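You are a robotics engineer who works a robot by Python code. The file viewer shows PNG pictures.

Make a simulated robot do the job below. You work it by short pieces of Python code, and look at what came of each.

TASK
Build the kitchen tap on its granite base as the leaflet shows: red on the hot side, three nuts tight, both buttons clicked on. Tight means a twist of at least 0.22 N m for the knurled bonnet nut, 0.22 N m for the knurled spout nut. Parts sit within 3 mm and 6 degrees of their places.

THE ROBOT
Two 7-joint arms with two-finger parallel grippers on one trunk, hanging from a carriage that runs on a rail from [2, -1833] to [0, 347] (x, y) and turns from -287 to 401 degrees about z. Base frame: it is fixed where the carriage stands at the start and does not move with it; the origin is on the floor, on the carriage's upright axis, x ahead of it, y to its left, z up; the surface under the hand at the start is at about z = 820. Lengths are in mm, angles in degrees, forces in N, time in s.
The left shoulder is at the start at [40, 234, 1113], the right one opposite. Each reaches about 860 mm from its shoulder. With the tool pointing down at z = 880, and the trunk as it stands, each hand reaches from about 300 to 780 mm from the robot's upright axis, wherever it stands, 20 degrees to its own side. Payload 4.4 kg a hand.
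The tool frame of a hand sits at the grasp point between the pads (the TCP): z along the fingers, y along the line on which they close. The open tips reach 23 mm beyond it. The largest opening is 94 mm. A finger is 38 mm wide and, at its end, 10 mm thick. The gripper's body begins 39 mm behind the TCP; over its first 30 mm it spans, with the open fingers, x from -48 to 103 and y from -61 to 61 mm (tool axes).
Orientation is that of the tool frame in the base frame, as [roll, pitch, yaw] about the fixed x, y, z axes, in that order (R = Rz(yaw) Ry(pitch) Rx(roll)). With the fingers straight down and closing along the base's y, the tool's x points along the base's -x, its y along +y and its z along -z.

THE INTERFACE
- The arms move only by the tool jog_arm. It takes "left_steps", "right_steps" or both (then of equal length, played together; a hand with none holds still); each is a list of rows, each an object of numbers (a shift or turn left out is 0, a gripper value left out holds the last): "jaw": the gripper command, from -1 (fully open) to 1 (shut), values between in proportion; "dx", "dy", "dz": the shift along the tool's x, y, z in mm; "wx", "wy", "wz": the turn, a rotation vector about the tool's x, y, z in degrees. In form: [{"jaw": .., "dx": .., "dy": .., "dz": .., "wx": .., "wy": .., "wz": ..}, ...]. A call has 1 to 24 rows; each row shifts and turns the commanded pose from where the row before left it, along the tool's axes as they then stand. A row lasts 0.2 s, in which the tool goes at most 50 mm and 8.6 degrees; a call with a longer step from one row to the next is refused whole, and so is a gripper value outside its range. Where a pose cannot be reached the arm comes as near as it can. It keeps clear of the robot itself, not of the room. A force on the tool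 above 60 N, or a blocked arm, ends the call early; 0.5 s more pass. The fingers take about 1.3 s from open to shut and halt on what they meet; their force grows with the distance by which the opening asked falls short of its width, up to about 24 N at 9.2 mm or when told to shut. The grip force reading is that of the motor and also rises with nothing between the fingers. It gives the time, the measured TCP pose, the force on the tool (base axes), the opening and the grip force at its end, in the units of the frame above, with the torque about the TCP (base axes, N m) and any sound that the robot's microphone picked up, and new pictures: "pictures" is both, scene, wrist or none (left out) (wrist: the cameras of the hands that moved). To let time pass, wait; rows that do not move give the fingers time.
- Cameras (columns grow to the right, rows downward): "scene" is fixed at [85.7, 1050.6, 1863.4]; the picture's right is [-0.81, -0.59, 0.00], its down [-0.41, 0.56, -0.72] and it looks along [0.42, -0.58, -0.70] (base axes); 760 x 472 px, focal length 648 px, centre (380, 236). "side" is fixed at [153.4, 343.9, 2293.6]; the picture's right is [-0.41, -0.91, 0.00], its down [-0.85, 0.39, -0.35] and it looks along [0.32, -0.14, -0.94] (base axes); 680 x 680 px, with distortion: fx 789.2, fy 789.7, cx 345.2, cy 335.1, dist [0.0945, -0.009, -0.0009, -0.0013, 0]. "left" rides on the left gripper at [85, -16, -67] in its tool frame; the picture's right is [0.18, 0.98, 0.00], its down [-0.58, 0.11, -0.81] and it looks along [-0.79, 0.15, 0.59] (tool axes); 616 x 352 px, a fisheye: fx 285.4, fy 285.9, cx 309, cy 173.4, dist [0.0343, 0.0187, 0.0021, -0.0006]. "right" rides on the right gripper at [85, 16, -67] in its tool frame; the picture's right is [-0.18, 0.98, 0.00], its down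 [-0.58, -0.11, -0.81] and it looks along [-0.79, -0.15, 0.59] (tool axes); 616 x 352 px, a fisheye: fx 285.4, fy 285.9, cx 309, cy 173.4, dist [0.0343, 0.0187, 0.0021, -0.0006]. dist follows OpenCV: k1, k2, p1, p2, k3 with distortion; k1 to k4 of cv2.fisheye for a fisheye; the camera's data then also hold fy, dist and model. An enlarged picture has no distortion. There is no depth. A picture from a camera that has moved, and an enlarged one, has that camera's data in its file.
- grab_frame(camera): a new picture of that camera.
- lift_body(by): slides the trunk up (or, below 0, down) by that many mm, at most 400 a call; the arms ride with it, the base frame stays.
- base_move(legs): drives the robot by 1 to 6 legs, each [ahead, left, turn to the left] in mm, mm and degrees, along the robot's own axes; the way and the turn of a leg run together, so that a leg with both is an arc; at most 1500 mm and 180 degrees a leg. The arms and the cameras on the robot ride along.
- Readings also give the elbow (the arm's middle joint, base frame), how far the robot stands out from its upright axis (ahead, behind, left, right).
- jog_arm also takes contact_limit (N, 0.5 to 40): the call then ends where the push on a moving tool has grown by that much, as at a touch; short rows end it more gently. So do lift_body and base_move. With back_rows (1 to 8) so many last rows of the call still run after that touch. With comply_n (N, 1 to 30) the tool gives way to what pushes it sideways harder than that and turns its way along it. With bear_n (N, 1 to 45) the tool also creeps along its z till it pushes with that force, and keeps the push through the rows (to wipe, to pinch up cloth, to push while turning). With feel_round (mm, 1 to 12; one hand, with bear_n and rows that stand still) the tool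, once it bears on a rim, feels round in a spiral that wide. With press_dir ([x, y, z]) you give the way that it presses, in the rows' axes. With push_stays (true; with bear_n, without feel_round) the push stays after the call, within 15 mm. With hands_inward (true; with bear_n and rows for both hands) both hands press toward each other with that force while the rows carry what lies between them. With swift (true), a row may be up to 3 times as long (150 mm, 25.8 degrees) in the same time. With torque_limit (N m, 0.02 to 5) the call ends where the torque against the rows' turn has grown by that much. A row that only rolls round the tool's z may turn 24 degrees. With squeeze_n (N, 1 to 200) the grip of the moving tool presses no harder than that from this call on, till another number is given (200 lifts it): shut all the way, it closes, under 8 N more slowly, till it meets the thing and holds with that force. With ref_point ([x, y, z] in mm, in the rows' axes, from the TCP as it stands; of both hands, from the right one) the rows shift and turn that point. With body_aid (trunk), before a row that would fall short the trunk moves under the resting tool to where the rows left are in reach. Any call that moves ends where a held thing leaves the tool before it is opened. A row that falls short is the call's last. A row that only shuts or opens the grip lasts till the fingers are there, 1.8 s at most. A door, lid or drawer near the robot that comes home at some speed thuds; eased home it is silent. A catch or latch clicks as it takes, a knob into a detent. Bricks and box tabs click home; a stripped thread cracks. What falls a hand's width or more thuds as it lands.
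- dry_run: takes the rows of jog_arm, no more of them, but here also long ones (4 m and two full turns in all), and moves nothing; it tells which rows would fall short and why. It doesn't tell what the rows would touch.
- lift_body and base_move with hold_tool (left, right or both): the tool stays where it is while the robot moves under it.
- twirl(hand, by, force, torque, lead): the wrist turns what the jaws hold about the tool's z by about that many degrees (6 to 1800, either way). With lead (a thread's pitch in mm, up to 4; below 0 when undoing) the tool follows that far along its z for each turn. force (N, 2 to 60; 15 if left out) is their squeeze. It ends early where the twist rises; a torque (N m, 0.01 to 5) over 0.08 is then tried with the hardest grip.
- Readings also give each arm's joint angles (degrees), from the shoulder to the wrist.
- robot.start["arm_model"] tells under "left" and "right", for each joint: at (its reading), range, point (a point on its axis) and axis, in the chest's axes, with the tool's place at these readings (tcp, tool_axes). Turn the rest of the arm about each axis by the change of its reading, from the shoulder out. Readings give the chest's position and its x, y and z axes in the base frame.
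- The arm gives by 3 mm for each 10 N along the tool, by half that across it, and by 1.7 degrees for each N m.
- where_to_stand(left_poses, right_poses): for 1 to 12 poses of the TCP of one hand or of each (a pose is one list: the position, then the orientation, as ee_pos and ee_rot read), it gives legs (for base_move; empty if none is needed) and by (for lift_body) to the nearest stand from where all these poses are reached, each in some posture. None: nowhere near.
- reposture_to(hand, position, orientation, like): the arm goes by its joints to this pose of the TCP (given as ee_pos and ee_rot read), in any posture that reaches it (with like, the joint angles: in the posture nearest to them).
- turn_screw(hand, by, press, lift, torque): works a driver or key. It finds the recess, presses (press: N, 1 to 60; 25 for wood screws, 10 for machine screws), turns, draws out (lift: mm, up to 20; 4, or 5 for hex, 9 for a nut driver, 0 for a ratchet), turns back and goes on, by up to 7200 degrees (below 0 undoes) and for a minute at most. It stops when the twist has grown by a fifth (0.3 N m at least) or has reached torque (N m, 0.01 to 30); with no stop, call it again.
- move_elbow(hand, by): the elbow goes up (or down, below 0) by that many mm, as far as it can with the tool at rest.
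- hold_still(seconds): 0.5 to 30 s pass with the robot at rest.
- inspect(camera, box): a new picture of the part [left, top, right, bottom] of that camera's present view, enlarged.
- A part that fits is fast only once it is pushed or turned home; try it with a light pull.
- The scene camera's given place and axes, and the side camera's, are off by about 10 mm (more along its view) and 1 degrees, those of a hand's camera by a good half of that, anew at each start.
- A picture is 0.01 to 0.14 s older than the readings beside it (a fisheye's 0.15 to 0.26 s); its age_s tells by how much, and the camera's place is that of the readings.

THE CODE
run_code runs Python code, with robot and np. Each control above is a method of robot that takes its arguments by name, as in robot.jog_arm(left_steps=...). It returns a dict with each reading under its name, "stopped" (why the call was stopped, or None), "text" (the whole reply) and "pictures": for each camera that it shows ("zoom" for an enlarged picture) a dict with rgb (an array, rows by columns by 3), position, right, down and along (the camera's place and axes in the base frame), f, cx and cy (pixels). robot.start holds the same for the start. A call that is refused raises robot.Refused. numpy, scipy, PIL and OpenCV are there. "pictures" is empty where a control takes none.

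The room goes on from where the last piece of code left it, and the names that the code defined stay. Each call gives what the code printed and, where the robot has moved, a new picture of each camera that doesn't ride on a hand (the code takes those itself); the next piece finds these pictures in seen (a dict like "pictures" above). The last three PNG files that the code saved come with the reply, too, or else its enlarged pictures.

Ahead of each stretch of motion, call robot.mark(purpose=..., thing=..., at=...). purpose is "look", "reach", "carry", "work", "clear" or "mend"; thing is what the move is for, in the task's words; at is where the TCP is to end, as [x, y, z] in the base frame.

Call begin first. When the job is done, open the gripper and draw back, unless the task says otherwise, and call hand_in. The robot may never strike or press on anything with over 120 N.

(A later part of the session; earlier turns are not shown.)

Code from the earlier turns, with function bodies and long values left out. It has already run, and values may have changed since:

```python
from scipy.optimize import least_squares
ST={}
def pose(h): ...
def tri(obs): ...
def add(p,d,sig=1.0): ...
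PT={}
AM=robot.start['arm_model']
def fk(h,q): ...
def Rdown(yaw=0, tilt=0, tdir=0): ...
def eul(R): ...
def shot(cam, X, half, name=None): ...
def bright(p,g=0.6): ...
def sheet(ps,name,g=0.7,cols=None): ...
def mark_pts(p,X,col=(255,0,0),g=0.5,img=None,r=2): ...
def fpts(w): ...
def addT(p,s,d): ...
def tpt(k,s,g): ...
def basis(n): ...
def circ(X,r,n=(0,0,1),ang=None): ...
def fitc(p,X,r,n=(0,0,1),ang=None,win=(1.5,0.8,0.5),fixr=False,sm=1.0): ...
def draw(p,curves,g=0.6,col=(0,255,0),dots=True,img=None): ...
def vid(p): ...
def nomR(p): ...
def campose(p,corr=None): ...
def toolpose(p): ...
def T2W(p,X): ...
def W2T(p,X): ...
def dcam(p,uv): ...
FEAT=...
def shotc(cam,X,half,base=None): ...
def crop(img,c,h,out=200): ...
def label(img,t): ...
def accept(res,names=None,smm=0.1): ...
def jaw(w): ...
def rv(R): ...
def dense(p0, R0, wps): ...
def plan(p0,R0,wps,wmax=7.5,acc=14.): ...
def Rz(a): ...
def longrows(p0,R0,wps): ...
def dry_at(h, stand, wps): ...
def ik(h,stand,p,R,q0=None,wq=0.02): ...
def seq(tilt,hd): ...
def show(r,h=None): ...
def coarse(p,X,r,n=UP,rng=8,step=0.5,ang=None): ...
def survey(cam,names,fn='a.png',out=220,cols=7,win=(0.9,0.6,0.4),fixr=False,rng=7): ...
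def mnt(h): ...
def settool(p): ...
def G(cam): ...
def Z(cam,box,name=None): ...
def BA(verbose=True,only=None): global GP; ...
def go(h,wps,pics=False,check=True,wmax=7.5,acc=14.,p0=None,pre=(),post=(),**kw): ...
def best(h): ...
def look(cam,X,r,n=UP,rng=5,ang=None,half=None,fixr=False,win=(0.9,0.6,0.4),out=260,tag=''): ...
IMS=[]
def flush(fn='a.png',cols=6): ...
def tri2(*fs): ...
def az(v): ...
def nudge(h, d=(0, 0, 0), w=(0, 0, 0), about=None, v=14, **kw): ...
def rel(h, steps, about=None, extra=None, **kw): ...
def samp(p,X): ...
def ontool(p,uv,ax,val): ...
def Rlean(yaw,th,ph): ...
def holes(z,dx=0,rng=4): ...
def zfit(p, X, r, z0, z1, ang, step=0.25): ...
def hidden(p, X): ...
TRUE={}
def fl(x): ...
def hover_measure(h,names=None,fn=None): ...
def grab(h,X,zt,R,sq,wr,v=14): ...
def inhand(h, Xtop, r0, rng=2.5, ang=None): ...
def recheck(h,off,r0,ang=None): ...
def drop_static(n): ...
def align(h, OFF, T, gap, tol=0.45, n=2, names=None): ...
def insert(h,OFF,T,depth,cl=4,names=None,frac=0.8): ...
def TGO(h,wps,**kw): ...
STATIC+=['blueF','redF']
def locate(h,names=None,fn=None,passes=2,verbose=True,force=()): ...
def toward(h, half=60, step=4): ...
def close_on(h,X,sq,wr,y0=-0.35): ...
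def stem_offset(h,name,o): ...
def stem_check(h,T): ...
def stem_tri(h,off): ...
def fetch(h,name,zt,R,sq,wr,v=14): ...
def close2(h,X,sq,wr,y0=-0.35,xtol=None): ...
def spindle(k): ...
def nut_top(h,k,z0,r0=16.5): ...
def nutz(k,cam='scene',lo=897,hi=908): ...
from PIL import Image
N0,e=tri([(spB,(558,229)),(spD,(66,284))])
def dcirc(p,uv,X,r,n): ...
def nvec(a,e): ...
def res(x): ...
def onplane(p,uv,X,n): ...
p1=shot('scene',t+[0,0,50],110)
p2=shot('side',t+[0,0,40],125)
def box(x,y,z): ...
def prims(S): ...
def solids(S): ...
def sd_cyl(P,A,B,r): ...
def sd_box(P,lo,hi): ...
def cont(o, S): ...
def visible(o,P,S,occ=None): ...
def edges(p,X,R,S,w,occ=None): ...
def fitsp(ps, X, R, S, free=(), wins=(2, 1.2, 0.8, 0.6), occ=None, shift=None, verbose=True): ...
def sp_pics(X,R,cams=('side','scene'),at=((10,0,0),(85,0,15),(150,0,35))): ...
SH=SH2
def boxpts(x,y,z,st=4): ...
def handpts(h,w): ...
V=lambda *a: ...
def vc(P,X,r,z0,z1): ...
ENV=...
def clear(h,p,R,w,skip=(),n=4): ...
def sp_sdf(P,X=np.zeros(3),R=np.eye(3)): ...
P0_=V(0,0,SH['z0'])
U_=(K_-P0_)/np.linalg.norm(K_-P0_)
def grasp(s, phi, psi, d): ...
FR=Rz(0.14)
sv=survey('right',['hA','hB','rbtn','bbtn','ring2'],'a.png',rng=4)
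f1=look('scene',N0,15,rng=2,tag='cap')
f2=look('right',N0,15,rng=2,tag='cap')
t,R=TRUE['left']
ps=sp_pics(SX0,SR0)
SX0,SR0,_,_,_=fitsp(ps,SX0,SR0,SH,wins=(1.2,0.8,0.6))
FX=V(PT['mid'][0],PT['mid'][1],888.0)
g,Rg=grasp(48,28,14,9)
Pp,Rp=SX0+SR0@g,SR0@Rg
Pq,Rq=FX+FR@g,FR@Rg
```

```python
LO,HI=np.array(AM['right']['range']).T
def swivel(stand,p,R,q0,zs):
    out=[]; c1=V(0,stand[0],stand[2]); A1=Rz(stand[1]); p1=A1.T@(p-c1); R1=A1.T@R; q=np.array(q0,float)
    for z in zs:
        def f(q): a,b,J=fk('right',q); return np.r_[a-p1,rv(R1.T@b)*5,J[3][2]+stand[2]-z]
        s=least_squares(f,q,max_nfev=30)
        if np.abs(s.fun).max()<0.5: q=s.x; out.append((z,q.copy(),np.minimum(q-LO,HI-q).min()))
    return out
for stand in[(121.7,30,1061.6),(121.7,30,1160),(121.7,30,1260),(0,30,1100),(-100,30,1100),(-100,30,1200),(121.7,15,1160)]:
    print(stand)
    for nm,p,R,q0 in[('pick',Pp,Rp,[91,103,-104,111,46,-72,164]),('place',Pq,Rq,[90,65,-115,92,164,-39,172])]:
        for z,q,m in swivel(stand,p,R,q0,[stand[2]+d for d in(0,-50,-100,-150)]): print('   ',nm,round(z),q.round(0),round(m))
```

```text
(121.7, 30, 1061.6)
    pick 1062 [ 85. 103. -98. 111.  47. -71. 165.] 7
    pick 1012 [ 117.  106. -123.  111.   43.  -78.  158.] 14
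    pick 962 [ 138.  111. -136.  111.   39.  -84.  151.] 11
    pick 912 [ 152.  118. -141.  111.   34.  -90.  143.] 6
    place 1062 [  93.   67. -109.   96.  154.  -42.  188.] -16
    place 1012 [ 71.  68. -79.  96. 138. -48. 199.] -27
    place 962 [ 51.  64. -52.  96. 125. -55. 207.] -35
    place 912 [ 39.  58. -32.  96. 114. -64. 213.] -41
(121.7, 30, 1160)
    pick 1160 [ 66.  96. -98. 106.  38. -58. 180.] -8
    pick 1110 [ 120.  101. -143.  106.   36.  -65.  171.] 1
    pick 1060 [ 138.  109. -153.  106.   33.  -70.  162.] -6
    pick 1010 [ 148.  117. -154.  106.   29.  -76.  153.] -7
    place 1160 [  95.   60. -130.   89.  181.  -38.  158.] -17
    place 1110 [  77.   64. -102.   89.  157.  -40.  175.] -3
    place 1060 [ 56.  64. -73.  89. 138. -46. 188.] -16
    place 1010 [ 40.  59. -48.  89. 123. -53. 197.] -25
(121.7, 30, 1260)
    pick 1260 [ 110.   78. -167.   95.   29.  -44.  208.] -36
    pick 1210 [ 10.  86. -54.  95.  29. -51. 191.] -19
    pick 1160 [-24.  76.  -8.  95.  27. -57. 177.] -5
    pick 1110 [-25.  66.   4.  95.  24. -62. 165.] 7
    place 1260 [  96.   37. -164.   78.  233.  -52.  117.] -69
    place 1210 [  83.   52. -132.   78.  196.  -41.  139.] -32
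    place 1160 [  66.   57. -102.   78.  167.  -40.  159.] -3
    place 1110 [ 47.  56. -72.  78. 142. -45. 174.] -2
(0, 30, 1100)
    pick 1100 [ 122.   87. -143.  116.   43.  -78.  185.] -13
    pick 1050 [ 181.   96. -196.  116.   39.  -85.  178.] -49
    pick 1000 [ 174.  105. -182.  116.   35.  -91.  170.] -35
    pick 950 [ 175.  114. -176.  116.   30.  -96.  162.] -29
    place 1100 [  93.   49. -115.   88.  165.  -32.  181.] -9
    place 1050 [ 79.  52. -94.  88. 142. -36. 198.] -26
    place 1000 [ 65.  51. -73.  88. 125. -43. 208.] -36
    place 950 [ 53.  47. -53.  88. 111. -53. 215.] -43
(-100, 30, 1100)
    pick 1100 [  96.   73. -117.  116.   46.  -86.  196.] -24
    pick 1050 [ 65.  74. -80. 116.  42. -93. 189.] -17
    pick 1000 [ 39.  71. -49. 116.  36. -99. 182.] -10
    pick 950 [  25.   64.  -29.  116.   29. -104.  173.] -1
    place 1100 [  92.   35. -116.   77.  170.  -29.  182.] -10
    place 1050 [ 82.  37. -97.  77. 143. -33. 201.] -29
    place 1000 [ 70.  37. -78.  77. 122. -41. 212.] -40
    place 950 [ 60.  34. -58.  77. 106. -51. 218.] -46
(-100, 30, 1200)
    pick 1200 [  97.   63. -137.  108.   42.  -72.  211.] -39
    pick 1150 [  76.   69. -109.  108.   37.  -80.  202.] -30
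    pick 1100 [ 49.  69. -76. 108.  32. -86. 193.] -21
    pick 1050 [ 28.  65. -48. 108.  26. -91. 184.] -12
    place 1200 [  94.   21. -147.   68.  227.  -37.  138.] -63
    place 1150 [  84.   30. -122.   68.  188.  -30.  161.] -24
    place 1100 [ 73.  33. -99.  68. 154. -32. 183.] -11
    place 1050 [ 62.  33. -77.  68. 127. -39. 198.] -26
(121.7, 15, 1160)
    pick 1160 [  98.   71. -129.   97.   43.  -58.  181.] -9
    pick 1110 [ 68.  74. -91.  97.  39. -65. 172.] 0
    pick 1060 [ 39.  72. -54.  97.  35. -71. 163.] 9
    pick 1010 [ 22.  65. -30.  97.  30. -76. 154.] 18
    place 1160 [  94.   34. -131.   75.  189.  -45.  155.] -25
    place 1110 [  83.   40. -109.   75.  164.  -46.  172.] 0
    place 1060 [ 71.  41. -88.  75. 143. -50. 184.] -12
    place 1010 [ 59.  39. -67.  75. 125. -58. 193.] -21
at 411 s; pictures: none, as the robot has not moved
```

```python
t,R=best('right'); o2=(0,0)
for nm,a_,b_ in[('br0',(443,180),(367,365)),('br1',(487,258),(337,505)),('cab0',(447,150),(381,340)),('cab1',(515,248),(338,530))]:
    X,e=tri([(p1,a_),(p2,b_)]); print(nm,R.T@(X-t),e)
def handpts(h,w):
    sg=1 if h=='right' else -1; sy=16*sg; D={}
    D['finger']=np.r_[boxpts((-19,19),(w/2,w/2+10),(0,23),3),boxpts((-19,19),(-w/2-10,-w/2),(0,23),3),boxpts((-19,19),(w/2,w/2+14),(-45,0)),boxpts((-19,19),(-w/2-14,-w/2),(-45,0))]
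    D['housing']=boxpts((-25.5,25.5),(-47.5,47.5),(-88,-39),5); D['block']=boxpts((-48,-25),(-22,22),(-88,-42),5)
    Cm=np.array([[-.18*sg,.98,0],[-.58,-.11*sg,-.81],[-.79,-.15*sg,.59]]); D['cam']=boxpts((-12.5,12.5),(-12.5,12.5),(-12.5,12.5),3)@Cm+[85,sy,-67]
    a,b=V(30,5*sg,-92),V(85,sy,-67); D['bracket']=np.concatenate([circ(x,7,(b-a)/np.linalg.norm(b-a),np.arange(0,360,30)) for x in np.linspace(a,b,16)])
    u=np.random.RandomState(0).randn(800,3); u/=np.linalg.norm(u,axis=1,keepdims=True)
    D['wrist']=np.r_[u*62+[0,0,-162],circ([0,0,-95],35),circ([0,0,-102],35),circ([0,0,-88],35)]
    return D
FLIP=np.diag([-1.,-1,1])
for phi,psi,d in[(28,0,9),(28,6,9),(28,12,9),(32,0,9),(32,6,9),(32,12,9),(36,6,8),(36,12,8)]:
    g,Rg=grasp(48,phi,psi,d); Rg=Rg@FLIP; print(phi,psi,d,'pick',clear('right',SX0+SR0@g,SR0@Rg,28,n=3),'\n     place',clear('right',FX+FR@g,FR@Rg,24,n=6))
g,Rg=grasp(48,32,8,9); Rg=Rg@FLIP; Pp,Rp=SX0+SR0@g,SR0@Rg; Pq,Rq=FX+FR@g,FR@Rg
for stand in[(121.7,30,1061.6),(121.7,30,1110)]:
    print(stand)
    for nm,p,R,q0 in[('pick',Pp,Rp,[91,103,-104,111,46,-72,-16]),('place',Pq,Rq,[90,65,-115,92,164,-39,0])]:
        for z,q,m in swivel(stand,p,R,q0,[stand[2]+d for d in(50,0,-50)]): print('   ',nm,round(z),q.round(0),round(m))
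print(dry_at('right',(121.7,30,1061.6),[dict(p=V(500,-240,1000),R=Rdown(20)),dict(p=Pp-Rp[:,2]*50,R=Rp),dict(p=Pp,R=Rp),dict(p=Pp+[0,0,100],R=Rp),dict(p=Pq+[0,-100,110],R=Rq),dict(p=Pq+[0,0,80],R=Rq),dict(p=Pq,R=Rq)])['text'])
```

```text
br0 [ 35.04   8.11 -98.35] [0.39 0.39]
br1 [ 80.72  15.66 -88.21] [1.12 1.12]
cab0 [  31.16    6.87 -110.12] [0.68 0.68]
cab1 [  96.12   18.93 -102.72] [0.26 0.26]
28 0 9 pick [(3.6, 'finger', 'table'), (4.7, 'finger', 'board'), (30.3, 'finger', 'cap')] 
     place [(1.7, 'finger', 'plate'), (1.9, 'wrist', 'hot'), (2.7, 'housing', 'hot'), (2.9, 'bracket', 'hot'), (5.7, 'housing', 'plate'), (9.9, 'finger', 'mid')]
28 6 9 pick [(4.7, 'finger', 'table'), (4.8, 'finger', 'board'), (32.5, 'finger', 'cap')] 
     place [(1.2, 'finger', 'plate'), (4.9, 'bracket', 'hot'), (7.6, 'housing', 'plate'), (9.1, 'finger', 'mid'), (12.4, 'finger', 'granite'), (12.7, 'housing', 'hot')]
28 12 9 pick [(3.2, 'finger', 'table'), (5.1, 'finger', 'board'), (34.1, 'finger', 'cap')] 
     place [(1.8, 'finger', 'plate'), (5.2, 'bracket', 'hot'), (8.5, 'finger', 'mid'), (10.8, 'housing', 'plate'), (13.3, 'finger', 'granite'), (14.1, 'cam', 'hot')]
32 0 9 pick [(2.7, 'finger', 'table'), (4.1, 'finger', 'board'), (28.7, 'cam', 'cap')] 
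     place [(1.7, 'finger', 'plate'), (3.1, 'housing', 'hot'), (3.1, 'wrist', 'hot'), (7.8, 'bracket', 'hot'), (9.9, 'finger', 'mid'), (10.6, 'housing', 'plate')]
32 6 9 pick [(3.9, 'finger', 'table'), (4.1, 'finger', 'board'), (32.4, 'finger', 'cap')] 
     place [(1.4, 'finger', 'plate'), (9.1, 'finger', 'mid'), (9.9, 'bracket', 'hot'), (12.5, 'housing', 'hot'), (12.5, 'housing', 'plate'), (12.7, 'finger', 'granite')]
32 12 9 pick [(2.5, 'finger', 'table'), (4.4, 'finger', 'board'), (32.7, 'housing', 'table')] 
     place [(2.3, 'finger', 'plate'), (8.7, 'finger', 'mid'), (11.6, 'bracket', 'hot'), (13.8, 'finger', 'granite'), (15.1, 'housing', 'plate'), (17.4, 'cam', 'hot')]
36 6 8 pick [(3.8, 'finger', 'board'), (3.9, 'finger', 'table'), (30.8, 'housing', 'table')] 
     place [(2.4, 'finger', 'plate'), (9.4, 'finger', 'mid'), (12.2, 'housing', 'hot'), (13.8, 'finger', 'granite'), (15.9, 'wrist', 'hot'), (16.3, 'bracket', 'hot')]
36 12 8 pick [(2.6, 'finger', 'table'), (3.9, 'finger', 'board'), (28.8, 'housing', 'table')] 
     place [(3.4, 'finger', 'plate'), (9.2, 'finger', 'mid'), (14.9, 'finger', 'granite'), (18.1, 'bracket', 'hot'), (20.5, 'housing', 'plate'), (20.8, 'cam', 'hot')]
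(121.7, 30, 1061.6)
    pick 1112 [ 53. 106. -76. 113.  44. -56.  -5.] 31
    pick 1062 [  86.  106. -100.  113.   43.  -63.  -13.] 31
    pick 1012 [ 113.  108. -120.  113.   41.  -69.  -21.] 27
    place 1112 [ 113.   65. -133.  101.  161.  -31.    4.] 3
    place 1062 [  93.   69. -107.  101.  141.  -36.   20.] 23
    place 1012 [ 69.  69. -76. 101. 126. -43.  30.] 38
(121.7, 30, 1110)
    pick 1160 [ 39. 103. -71. 111.  37. -50.   5.] 33
    pick 1110 [  81.  103. -105.  111.   37.  -57.   -5.] 33
    pick 1060 [ 112.  107. -128.  111.   36.  -63.  -15.] 19
    place 1160 [ 111.   61. -141.   98.  179.  -28.  -15.] -15
    place 1110 [  95.   67. -117.   98.  153.  -31.    6.] 11
    place 1060 [ 72.  68. -87.  98. 133. -37.  21.] 31
every row is in reach
at 411 s; pictures: scene, side
```

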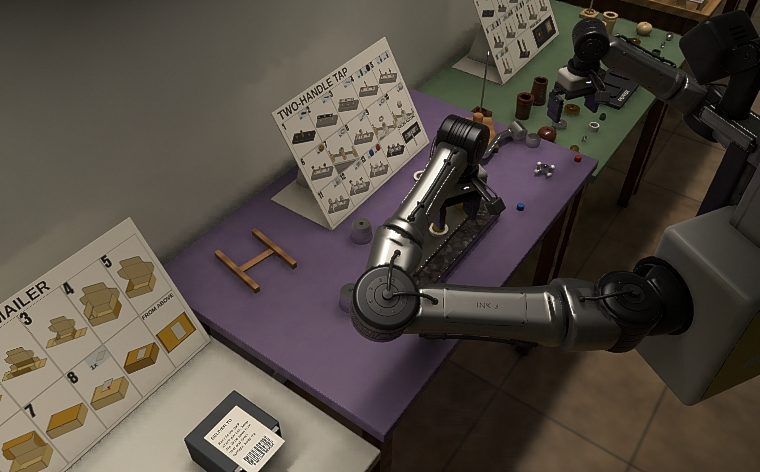

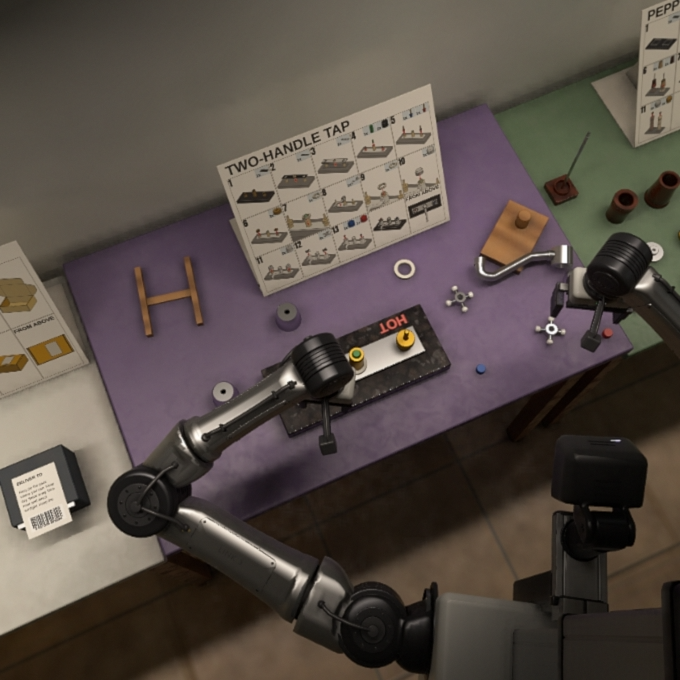

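```python
t,R=best('right'); X,e=tri([(p1,(505,291)),(p2,(321,551))]); print('cube',R.T@(X-t),e)
robot.mark(purpose='reach',thing='spout',at=fl(t))
r=show(robot.base_move(legs=[[0,0,60.6]],hold_tool='right'))
print(ST['chest position'],ST['chest axes'],ST['right_elbow'],ST['left_elbow'])
```

```text
cube [ 96.44  18.52 -82.89] [0.09 0.09]
t 419.9 left pos [ 162.   606.3 1039.2] rot [ 179.8    0.  -150.8] F [ 0.4  0.5 -0.2] T [-0.03  0.03  0.02] w 58.1 gf 0.0 q [ 102.   73.  -78.  125.  107. -107.   56.]
t 419.9 right pos [ 457.5 -254.1 1036.5] rot [179.9  -0.1 148.3] F [ 0.3 -0.3  0.1] T [ 0.02 -0.03  0.  ] w 93.7 gf 0.0 q [  82.  115.  -60.  124.  106. -107.   73.]
[-0.5, 122.5, 1063.3] [[0.8753, 0.4835, -0.0001], [-0.4835, 0.8753, -0.0001], [0.0001, 0.0001, 1.0]] [205.5, -431.8, 1094.0] [-130.9, 718.1, 1096.1]
at 420 s; pictures: scene, side
```

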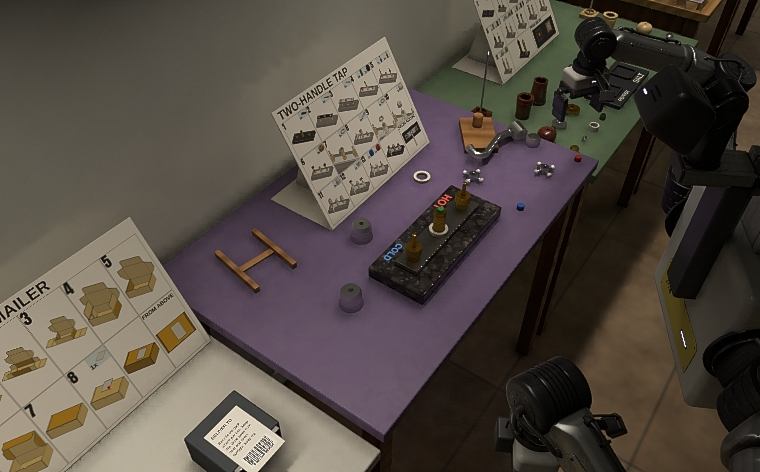

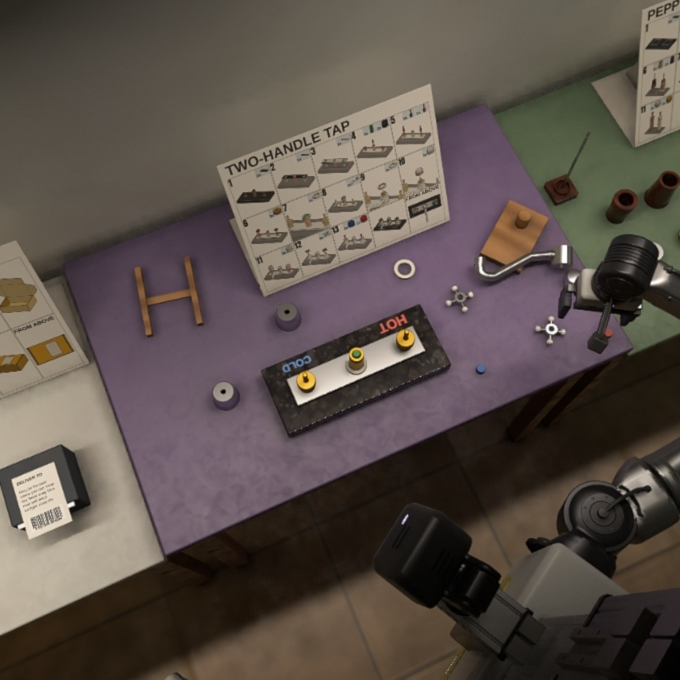

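```python
_hp=handpts
def handpts(h,w):
    D=_hp(h,w); sg=1 if h=='right' else -1
    Cm=np.array([[-.18*sg,.98,0],[-.58,-.11*sg,-.81],[-.79,-.15*sg,.59]]); D['cam']=boxpts((-13,13),(-13,13),(-13,20),3)@Cm+[96.4,18.5*sg,-83]
    a,b=V(28,7*sg,-99),V(92,18*sg,-85); D['bracket']=np.concatenate([circ(x,7.5,(b-a)/np.linalg.norm(b-a),np.arange(0,360,30)) for x in np.linspace(a,b,16)]); return D
for phi,psi,d in[(30,8,9),(32,8,9),(34,8,9),(34,10,8.5)]:
    g,Rg=grasp(48,phi,psi,d); Rg=Rg@FLIP; print(phi,psi,d,'pick',clear('right',SX0+SR0@g,SR0@Rg,28,n=3),'\n     place',clear('right',FX+FR@g,FR@Rg,24,n=7))
IMS.clear(); M=PT['mid']
fs=[look(c,M,8.7,rng=1.5,tag='mid in') for c in('side','scene')]; print([(f['X'],f['r']) for f in fs],tri2(*fs))
fs=[look(c,V(M[0],M[1],870),21,rng=1.5,tag='ring1') for c in('side','scene')]; print([(f['X'],f['r']) for f in fs],tri2(*fs))
for n in('hot','cold'):
    fs=[look(c,V(PT[n][0],PT[n][1],936.8),4.0,rng=1.5,tag=n) for c in('side','scene')]; print(n,[(f['X'],f['r']) for f in fs],tri2(*fs))
flush('b.png',4)
a=shot('side',M-[0,0,25],50); b=shot('scene',M-[0,0,25],50); sheet([a,b],'a.png',0.55)
```

```text
30 8 9 pick [(3.8, 'finger', 'table'), (4.6, 'finger', 'board'), (33.1, 'finger', 'cap')] 
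     place [(1.4, 'finger', 'plate'), (6.7, 'bracket', 'hot'), (8.9, 'finger', 'mid'), (10.8, 'housing', 'plate'), (12.9, 'finger', 'granite'), (15.8, 'housing', 'hot'), (17.3, 'wrist', 'hot')]
32 8 9 pick [(3.4, 'finger', 'table'), (4.2, 'finger', 'board'), (33.2, 'finger', 'cap')] 
     place [(1.6, 'finger', 'plate'), (9.0, 'finger', 'mid'), (10.3, 'bracket', 'hot'), (13.1, 'finger', 'granite'), (13.2, 'housing', 'plate'), (15.7, 'housing', 'hot'), (17.7, 'wrist', 'hot')]
34 8 9 pick [(3.1, 'finger', 'table'), (3.8, 'finger', 'board'), (31.9, 'housing', 'table')] 
     place [(1.8, 'finger', 'plate'), (9.0, 'finger', 'mid'), (13.3, 'finger', 'granite'), (14.1, 'bracket', 'hot'), (15.4, 'housing', 'hot'), (15.7, 'housing', 'plate'), (18.5, 'wrist', 'hot')]
34 10 8.5 pick [(3.0, 'finger', 'table'), (4.1, 'finger', 'board'), (31.5, 'housing', 'table')] 
     place [(2.5, 'finger', 'plate'), (9.0, 'finger', 'mid'), (13.9, 'finger', 'granite'), (15.2, 'bracket', 'hot'), (16.8, 'housing', 'plate'), (18.0, 'cam', 'hot'), (18.4, 'housing', 'hot')]
[(array([579.86, 135.27, 927.57]), np.float64(8.721785147789287)), (array([579.98, 134.86, 927.57]), np.float64(8.738402152107168))] (array([579.71, 135.34, 928.05]), array([0.01, 0.01]))
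[(array([579.28, 135.71, 870.  ]), np.float64(20.837227474047943)), (array([578.92, 137.74, 870.  ]), np.float64(20.972777062767783))] (array([580.12, 135.35, 867.43]), array([0.08, 0.08]))
hot [(array([580.35,  33.88, 936.8 ]), np.float64(3.918521022885181)), (array([580.24,  34.28, 936.8 ]), np.float64(3.686438850233818))] (array([580.49,  33.77, 936.34]), array([0., 0.]))
cold [(array([579.79, 237.88, 936.8 ]), np.float64(3.710825088061352)), (array([579.33, 237.94, 936.8 ]), np.float64(3.473898849628202))] (array([579.63, 237.82, 936.66]), array([0.21, 0.21]))
at 420 s; pictures: b.png, a.png
```

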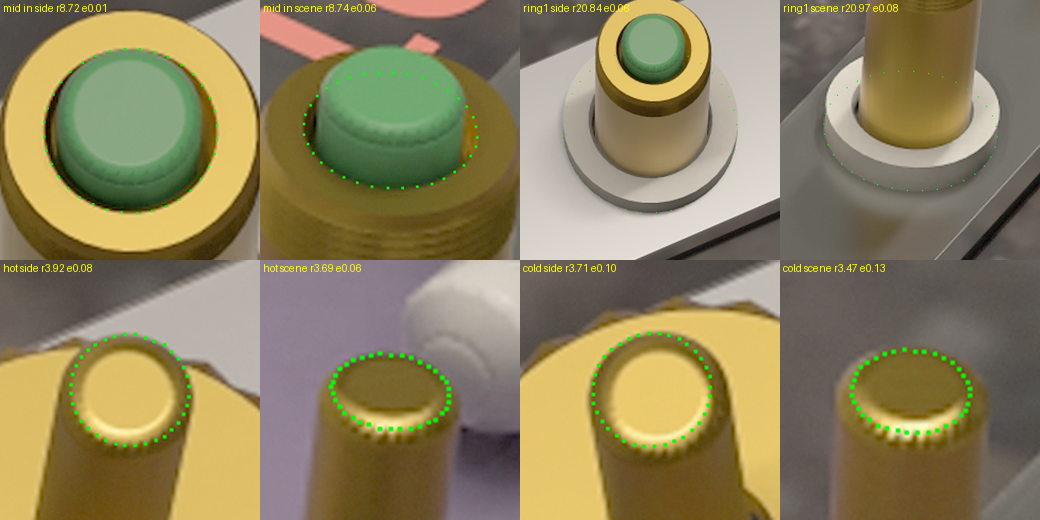

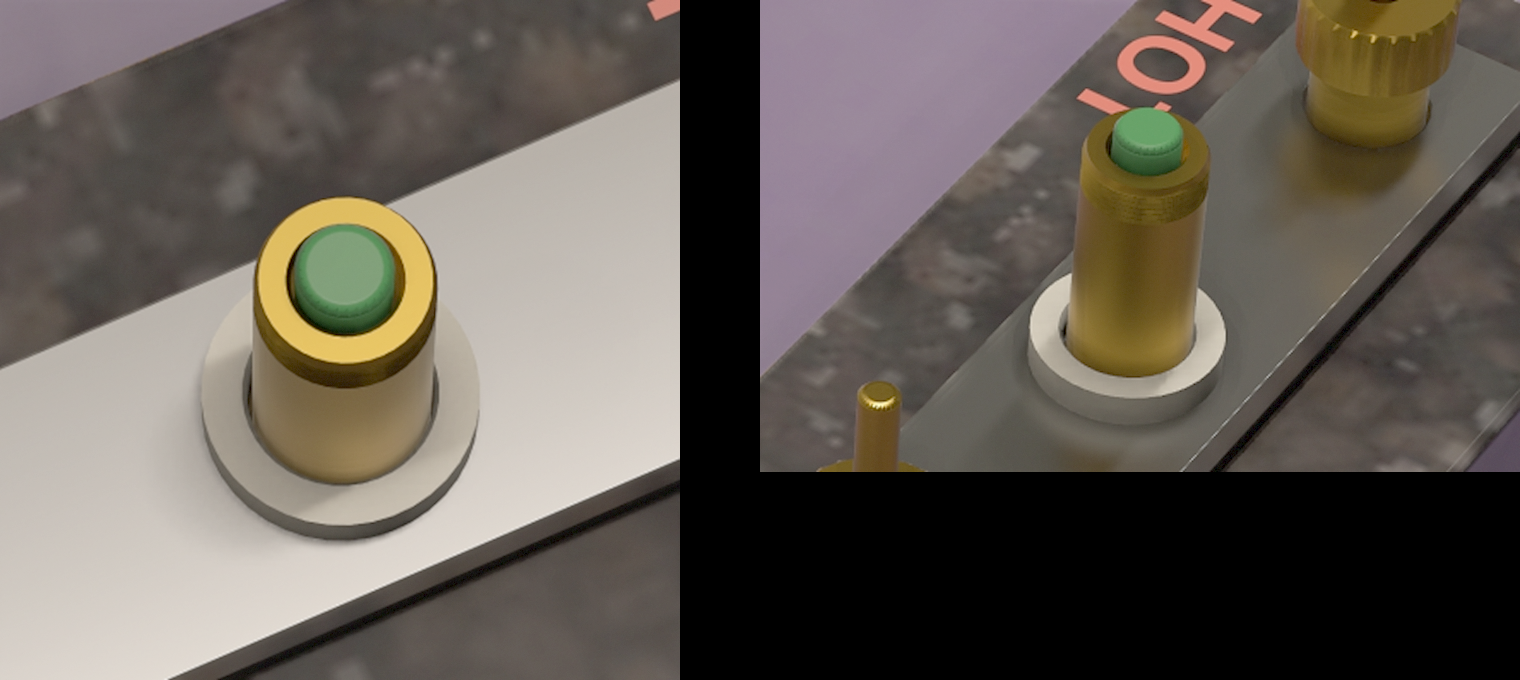

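```python
X,e=tri([(a,(341,394)),(b,(367,325))]); IMS.clear(); fs=[look(c,X,21,rng=0,win=(0.6,0.4,0.3),tag='ring1') for c in('side','scene')]; print(X,tri2(*fs),[f['r'] for f in fs]); R1Z=tri2(*fs)[0][2]; IMS.clear()
ps=sp_pics(SX0,SR0); SX0,SR0,_,_,_=fitsp(ps,SX0,SR0,SH,wins=(1.2,0.8,0.6))
def pathclear(h,p0,R0,wps,w,skip=(),held=None,step=2):
    rows,poses=plan(p0,R0,wps); m={}
    for i,(p,R,_) in enumerate(poses):
        if i%step and i<len(poses)-1: continue
        for d,k,e in clear(h,p,R,w,skip,n=3):
            if d<m.get((k,e),(1e9,))[0]: m[(k,e)]=(d,i)
        if held is not None:
            W=p+held@R.T
            for e,f in ENV.items():
                d=round(float(f(W).min()),1)
                if e not in skip and d<m.get(('held',e),(1e9,))[0]: m[('held',e)]=(d,i)
    return len(rows),sorted((v,k) for k,v in m.items())[:6]
GS=(48,33,9,9); g,Rg=grasp(*GS); Rg=Rg@FLIP; Pp,Rp=SX0+SR0@g,SR0@Rg
ENV['spout']=lambda P:sp_sdf(P,SX0,SR0)
wps=[dict(p=Pp-Rp[:,2]*95+[0,0,15],R=Rp,w=31,v=40,r=40),dict(p=Pp-Rp[:,2]*32,R=Rp,v=25)]
print(pathclear('right',*best('right'),wps,40))
robot.mark(purpose='reach',thing='spout',at=fl(Pp))
TRUE.pop('right',None); r=TGO('right',wps)
p=G('right'); Image.fromarray(bright(p,0.7)).save('a.png')
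t,R=best('right'); sheet([shot('side',Pp,70),shot('scene',Pp,60)],'b.png',0.6)
```

```text
[579.78 135.7  876.89] (array([580.26, 135.22, 875.07]), array([0.02, 0.02])) [np.float64(20.969872293331843), np.float64(20.94933044570213)]
spout [ 627.11 -340.84  844.51] sd [0.02 0.03 0.03 0.02 0.04 0.01] med 0.036 n [144, 59, 47, 175, 161, 80] {} {}
(19, [((14.1, 19), ('finger', 'spout')), ((18.4, 19), ('finger', 'board')), ((22.7, 19), ('finger', 'table')), ((59.5, 16), ('finger', 'cap')), ((78.3, 14), ('finger', 'hB'))])
t 424.4 right pos [ 618.7 -282.5  881.7] rot [-137.3   -2.4 -114.6] F [ 0.2 -0.3 -0.4] T [-0.02  0.    0.02] w 30.6 gf 0.0 q [ 53. 107. -72. 118.  44. -61.  -3.]
  >> ["right joints allow a turn about the tool's z of: [180.0, -260.0]"]
  rows 22 err [-0.82  1.05 -1.04] [-0.03 -0.37  0.07] cam err [-0.44 -0.32 -1.48] [-0.07 -0.21  0.03]
at 424 s; pictures: scene, side, a.png, b.png
```

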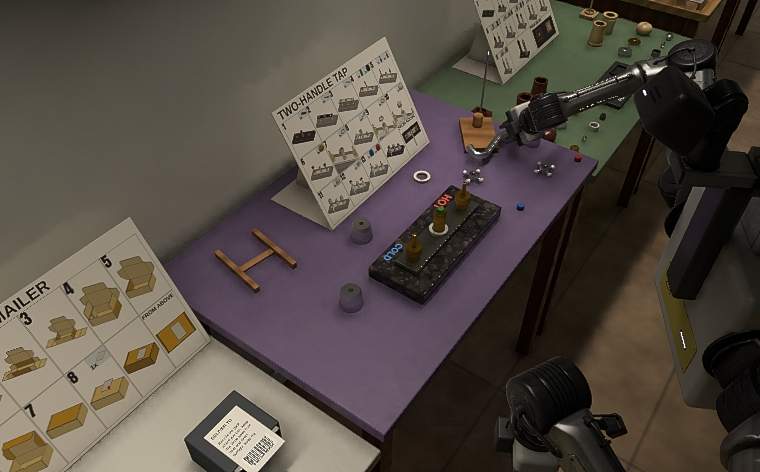

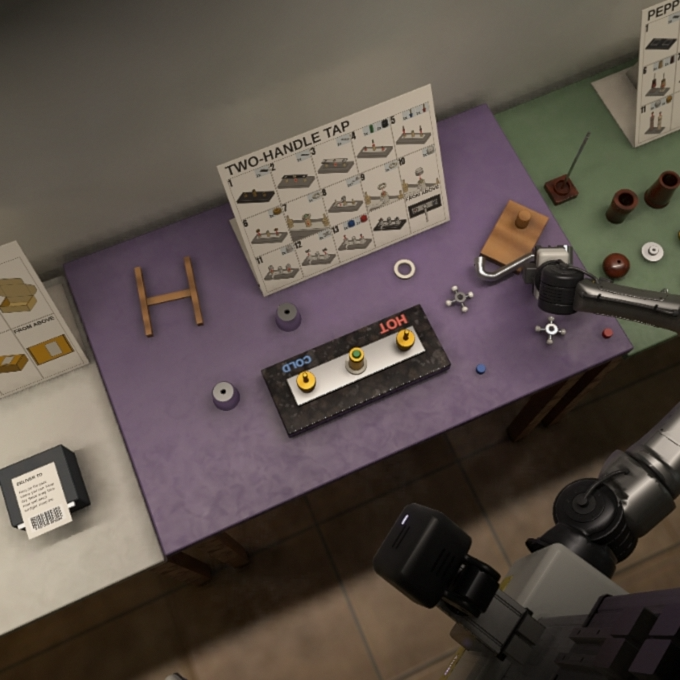

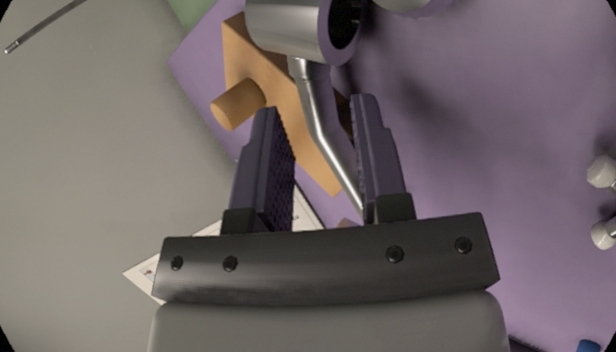

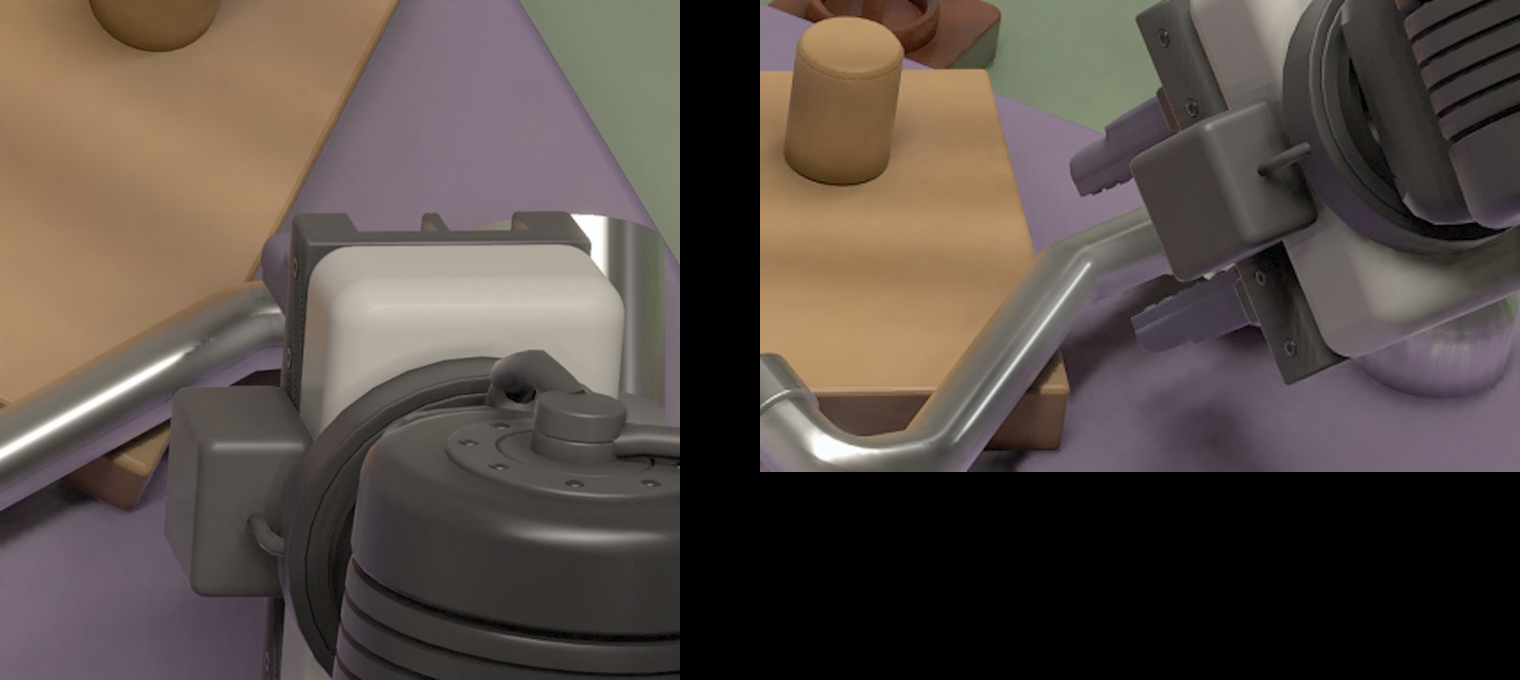

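```python
def hand_occ(h,t,R,w):
    def f(W):
        Q=(W-t)@R; ay=Q.copy(); ay[...,1]=np.abs(ay[...,1])
        d=np.minimum(sd_box(ay,(-20,w/2-1,-45),(20,w/2+15,24)),sd_box(Q,(-26,-48,-90),(26,48,-38)))
        d=np.minimum(d,sd_box(Q,(-49,-18,-88),(-25,18,-55))); d=np.minimum(d,np.linalg.norm(Q-[0,0,-160],axis=-1)-66); d=np.minimum(d,sd_cyl(Q,V(0,0,-130),V(0,0,-88),36))
        return d
    return f
def hand_occ_fixed(h,t,R,w):
    f0=hand_occ(h,t,R,w); sg=1 if h=='right' else -1
    def f(W):
        Q=(W-t)@R; return np.minimum(np.minimum(f0(W),np.linalg.norm(Q-[96,18*sg,-83],axis=-1)-22),sd_cyl(Q,V(28,7*sg,-101),V(92,18*sg,-88),12))
    return f
base=G('right'); t,R=toolpose(base); occ=hand_occ('right',t,R,30.6)
pr=[Z('right',[230,0,400,120]),Z('right',[270,70,390,220])]
X1,R1,_,_,ims=fitsp(pr,SX0,SR0,SH,wins=(2.5,1.5,1,0.6,0.4),occ=occ)
print('spout as seen - known',X1-SX0,rv(R1@SR0.T),'at the grip',X1+R1@(P0_+U_*48)-(SX0+SR0@(P0_+U_*48)))
print('tube in tool',R.T@(X1+R1@(P0_+U_*48)-t),'dir',R.T@R1@U_)
sheet(ims,'a.png',1)
a=shot('side',V(580,20,865),45); b=shot('scene',V(580,20,865),45); sheet([a,b],'b.png',0.6)
```

```text
spout [ 627.27 -341.09  844.09] sd [0.08 0.02 0.06 0.04 0.06 0.03] med 0.018 n [121, 46] {} {}
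spout as seen - known [ 0.16 -0.25 -0.41] [ 0.08 -0.26 -0.06] at the grip [ 0.19 -0.28 -0.26]
tube in tool [-0.22 -1.06 45.46] dir [-0.99 -0.   -0.16]
at 424 s; pictures: a.png, b.png
```

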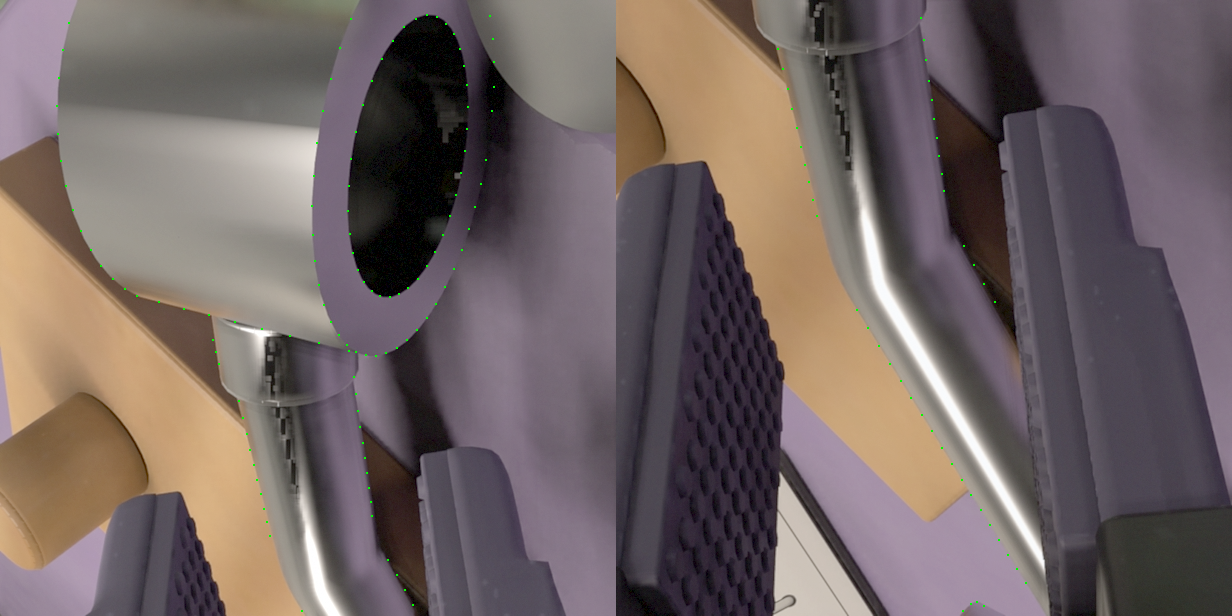

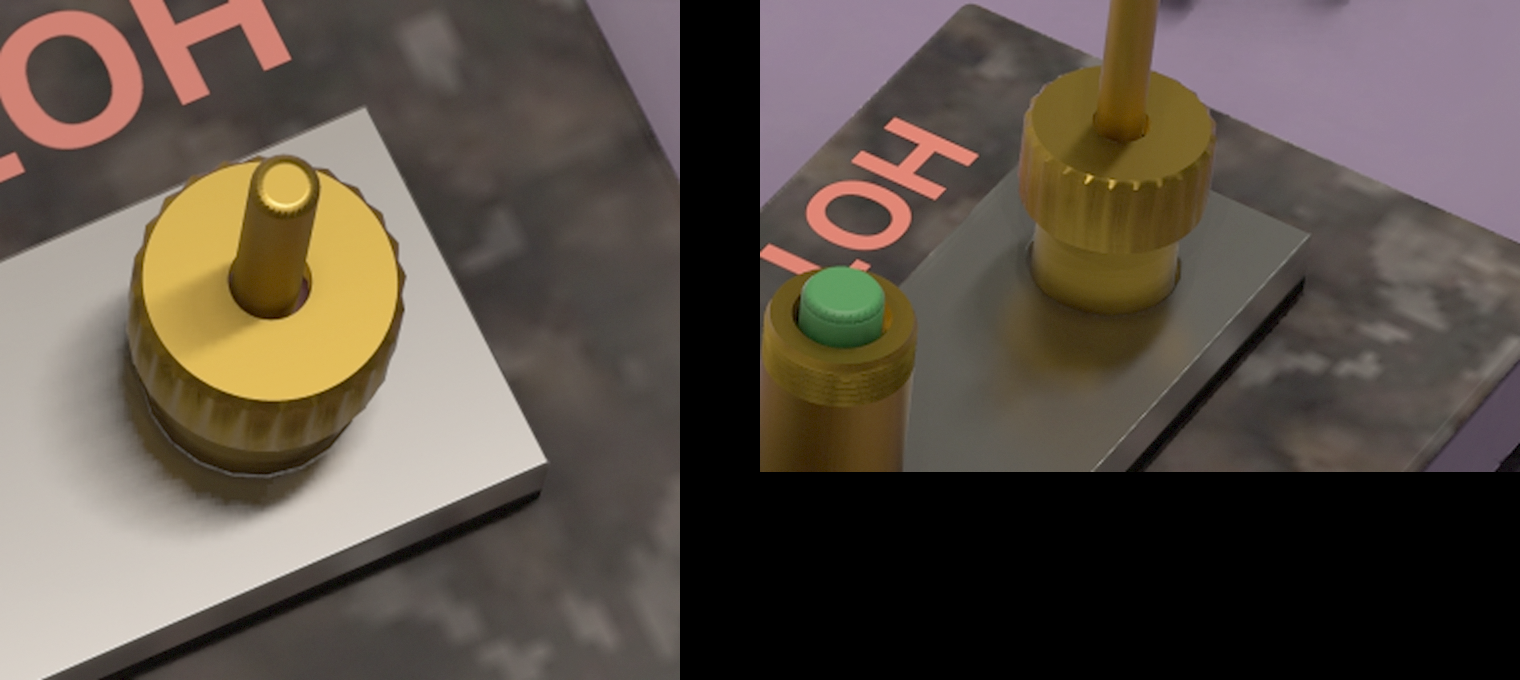

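```python
print('plate corner',tri([(a,(547,461)),(b,(550,236))]),'foot',tri([(a,(541,491)),(b,(545,279))]))
r=show(robot.jog_arm(right_steps=[dict(dy=-0.5,dz=8),dict(dz=8),dict(dz=8),dict(dz=5),dict(dz=2.2),{},{}],contact_limit=4),'right')
base=G('right'); t,R=toolpose(base); occ=hand_occ('right',t,R,30.6)
pr=[Z('right',[200,0,420,140]),Z('right',[260,70,400,220])]
X1,R1,_,_,ims=fitsp(pr,SX0,SR0,SH,wins=(2.5,1.5,1,0.6,0.4),occ=occ); o=R.T@(X1+R1@(P0_+U_*48)-t)
print('tube in tool',o,'dir',R.T@R1@U_,rv(R1@SR0.T)); sheet(ims,'a.png',1)
```

```text
plate corner (array([552.92,   3.26, 866.46]), array([0.11, 0.11])) foot (array([552.5 ,   3.31, 855.77]), array([0.02, 0.02]))
t 426.3 right pos [ 637.8 -292.2  861.4] rot [-137.3   -2.4 -114.6] F [-0.3 -0.2 -0.1] T [ 0.   -0.01  0.01] w 30.6 gf 0.0 q [ 51. 104. -74. 113.  42. -58.  -4.]
  >> ["right joints allow a turn about the tool's z of: [180.0, -270.0]"]
spout [ 626.67 -341.14  844.62] sd [0.04 0.02 0.04 0.07 0.06 0.06] med 0.021 n [141, 74] {} {}
tube in tool [-1.02  0.99 15.58] dir [-0.99 -0.   -0.16] [-0.03 -0.19  0.01]
at 426 s; pictures: scene, side, a.png
```

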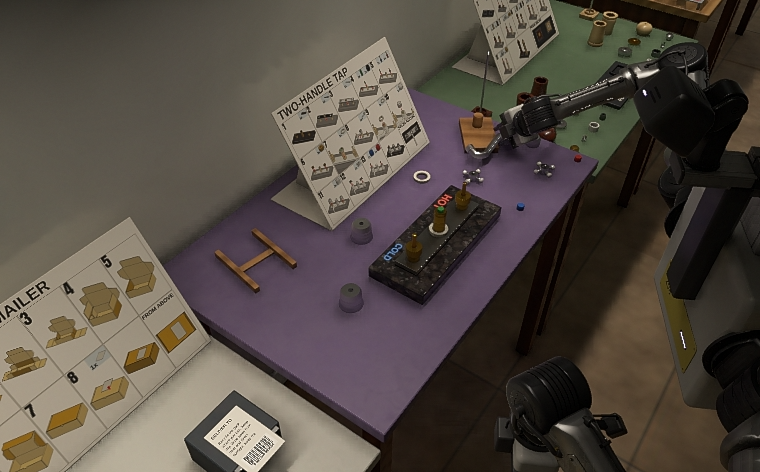

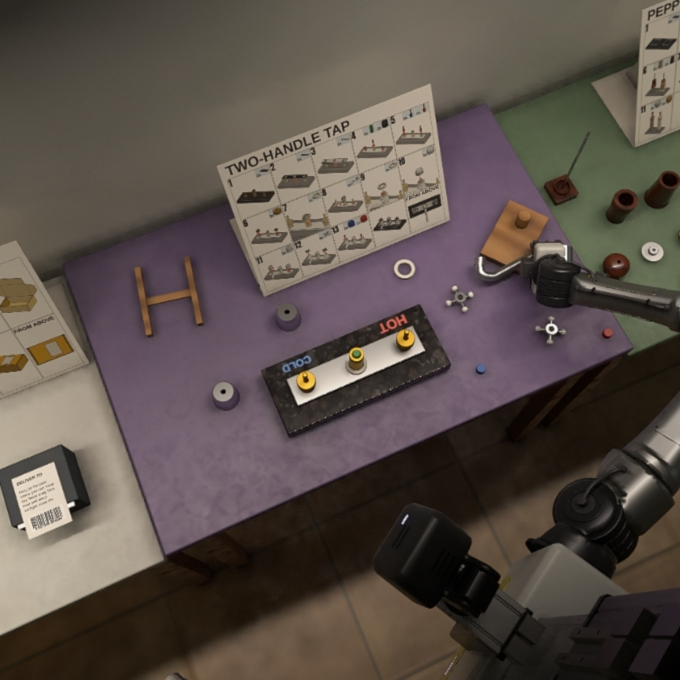

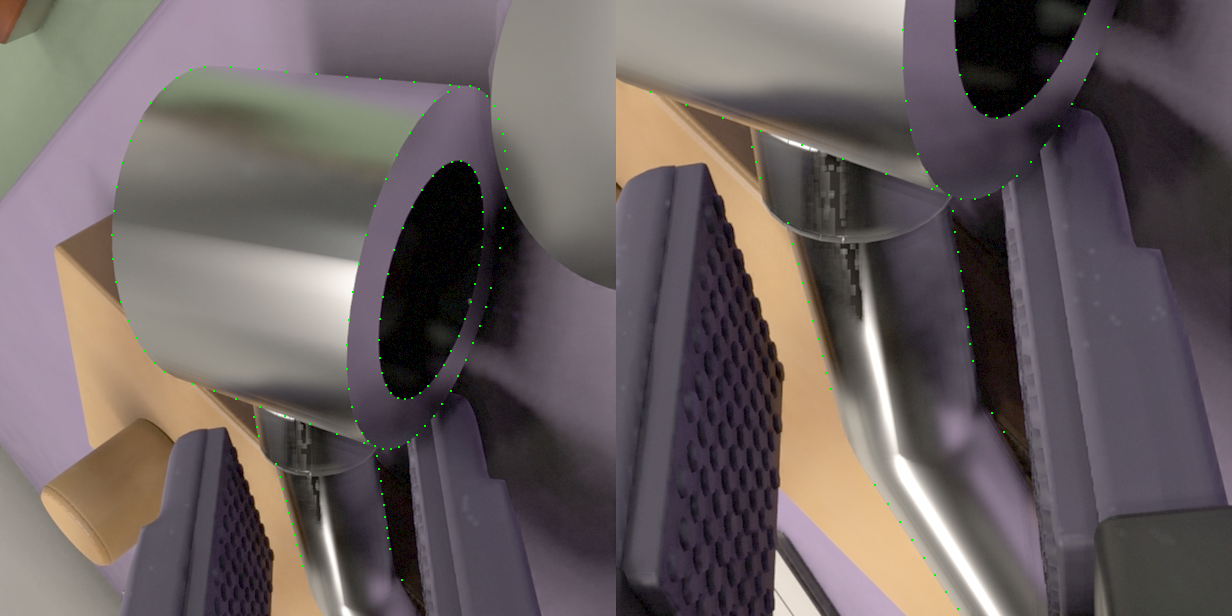

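```python
r=show(robot.jog_arm(right_steps=[dict(dx=-0.8,dy=1.2,dz=2.2),{}],contact_limit=4),'right')
r=show(robot.jog_arm(right_steps=[{'jaw':1},{},{}],squeeze_n=200),'right')
def sp_in_hand(guess=None,fn='a.png',wins=(2.5,1.5,1,0.6,0.4)):
    base=G('right'); t,R=toolpose(base); occ=hand_occ('right',t,R,ST['right_grip_width'])
    pr=[Z('right',[200,0,420,140]),Z('right',[260,70,400,220])]
    Xg,Rg_=(t+R@guess[0],R@guess[1]) if guess else (SX0,SR0)
    X1,R1,_,_,ims=fitsp(pr,Xg,Rg_,SH,wins=wins,occ=occ,verbose=False)
    if fn: sheet(ims,fn,1)
    o=(R.T@(X1-t),R.T@R1); print('hub in tool',o[0],'tube',o[0]+o[1]@(P0_+U_*48),'turn vs planned',rv(o[1]@Rg)); return o
IH=sp_in_hand()
```

```text
t 426.9 right pos [ 638.6 -293.4  859.2] rot [-137.3   -2.4 -114.6] F [-0.3  0.2 -0.4] T [-0.02 -0.03  0.01] w 30.6 gf 0.1 q [ 51. 104. -74. 113.  42. -58.  -4.]
  >> ["right joints allow a turn about the tool's z of: [180.0, -270.0]"]
t 428.1 right pos [ 638.5 -293.5  859.1] rot [-137.4   -2.6 -114.5] F [0.1 0.3 0.1] T [-0.02  0.01  0.05] w 18.3 gf 23.7 q [ 51. 104. -74. 113.  42. -58.  -4.]
  >> ["right joints allow a turn about the tool's z of: [180.0, -270.0]"]
hub in tool [48.3   5.09 17.56] tube [ 1.2  -0.95 14.26] turn vs planned [0.5  1.6  2.01]
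at 428 s; pictures: scene, side, a.png
```

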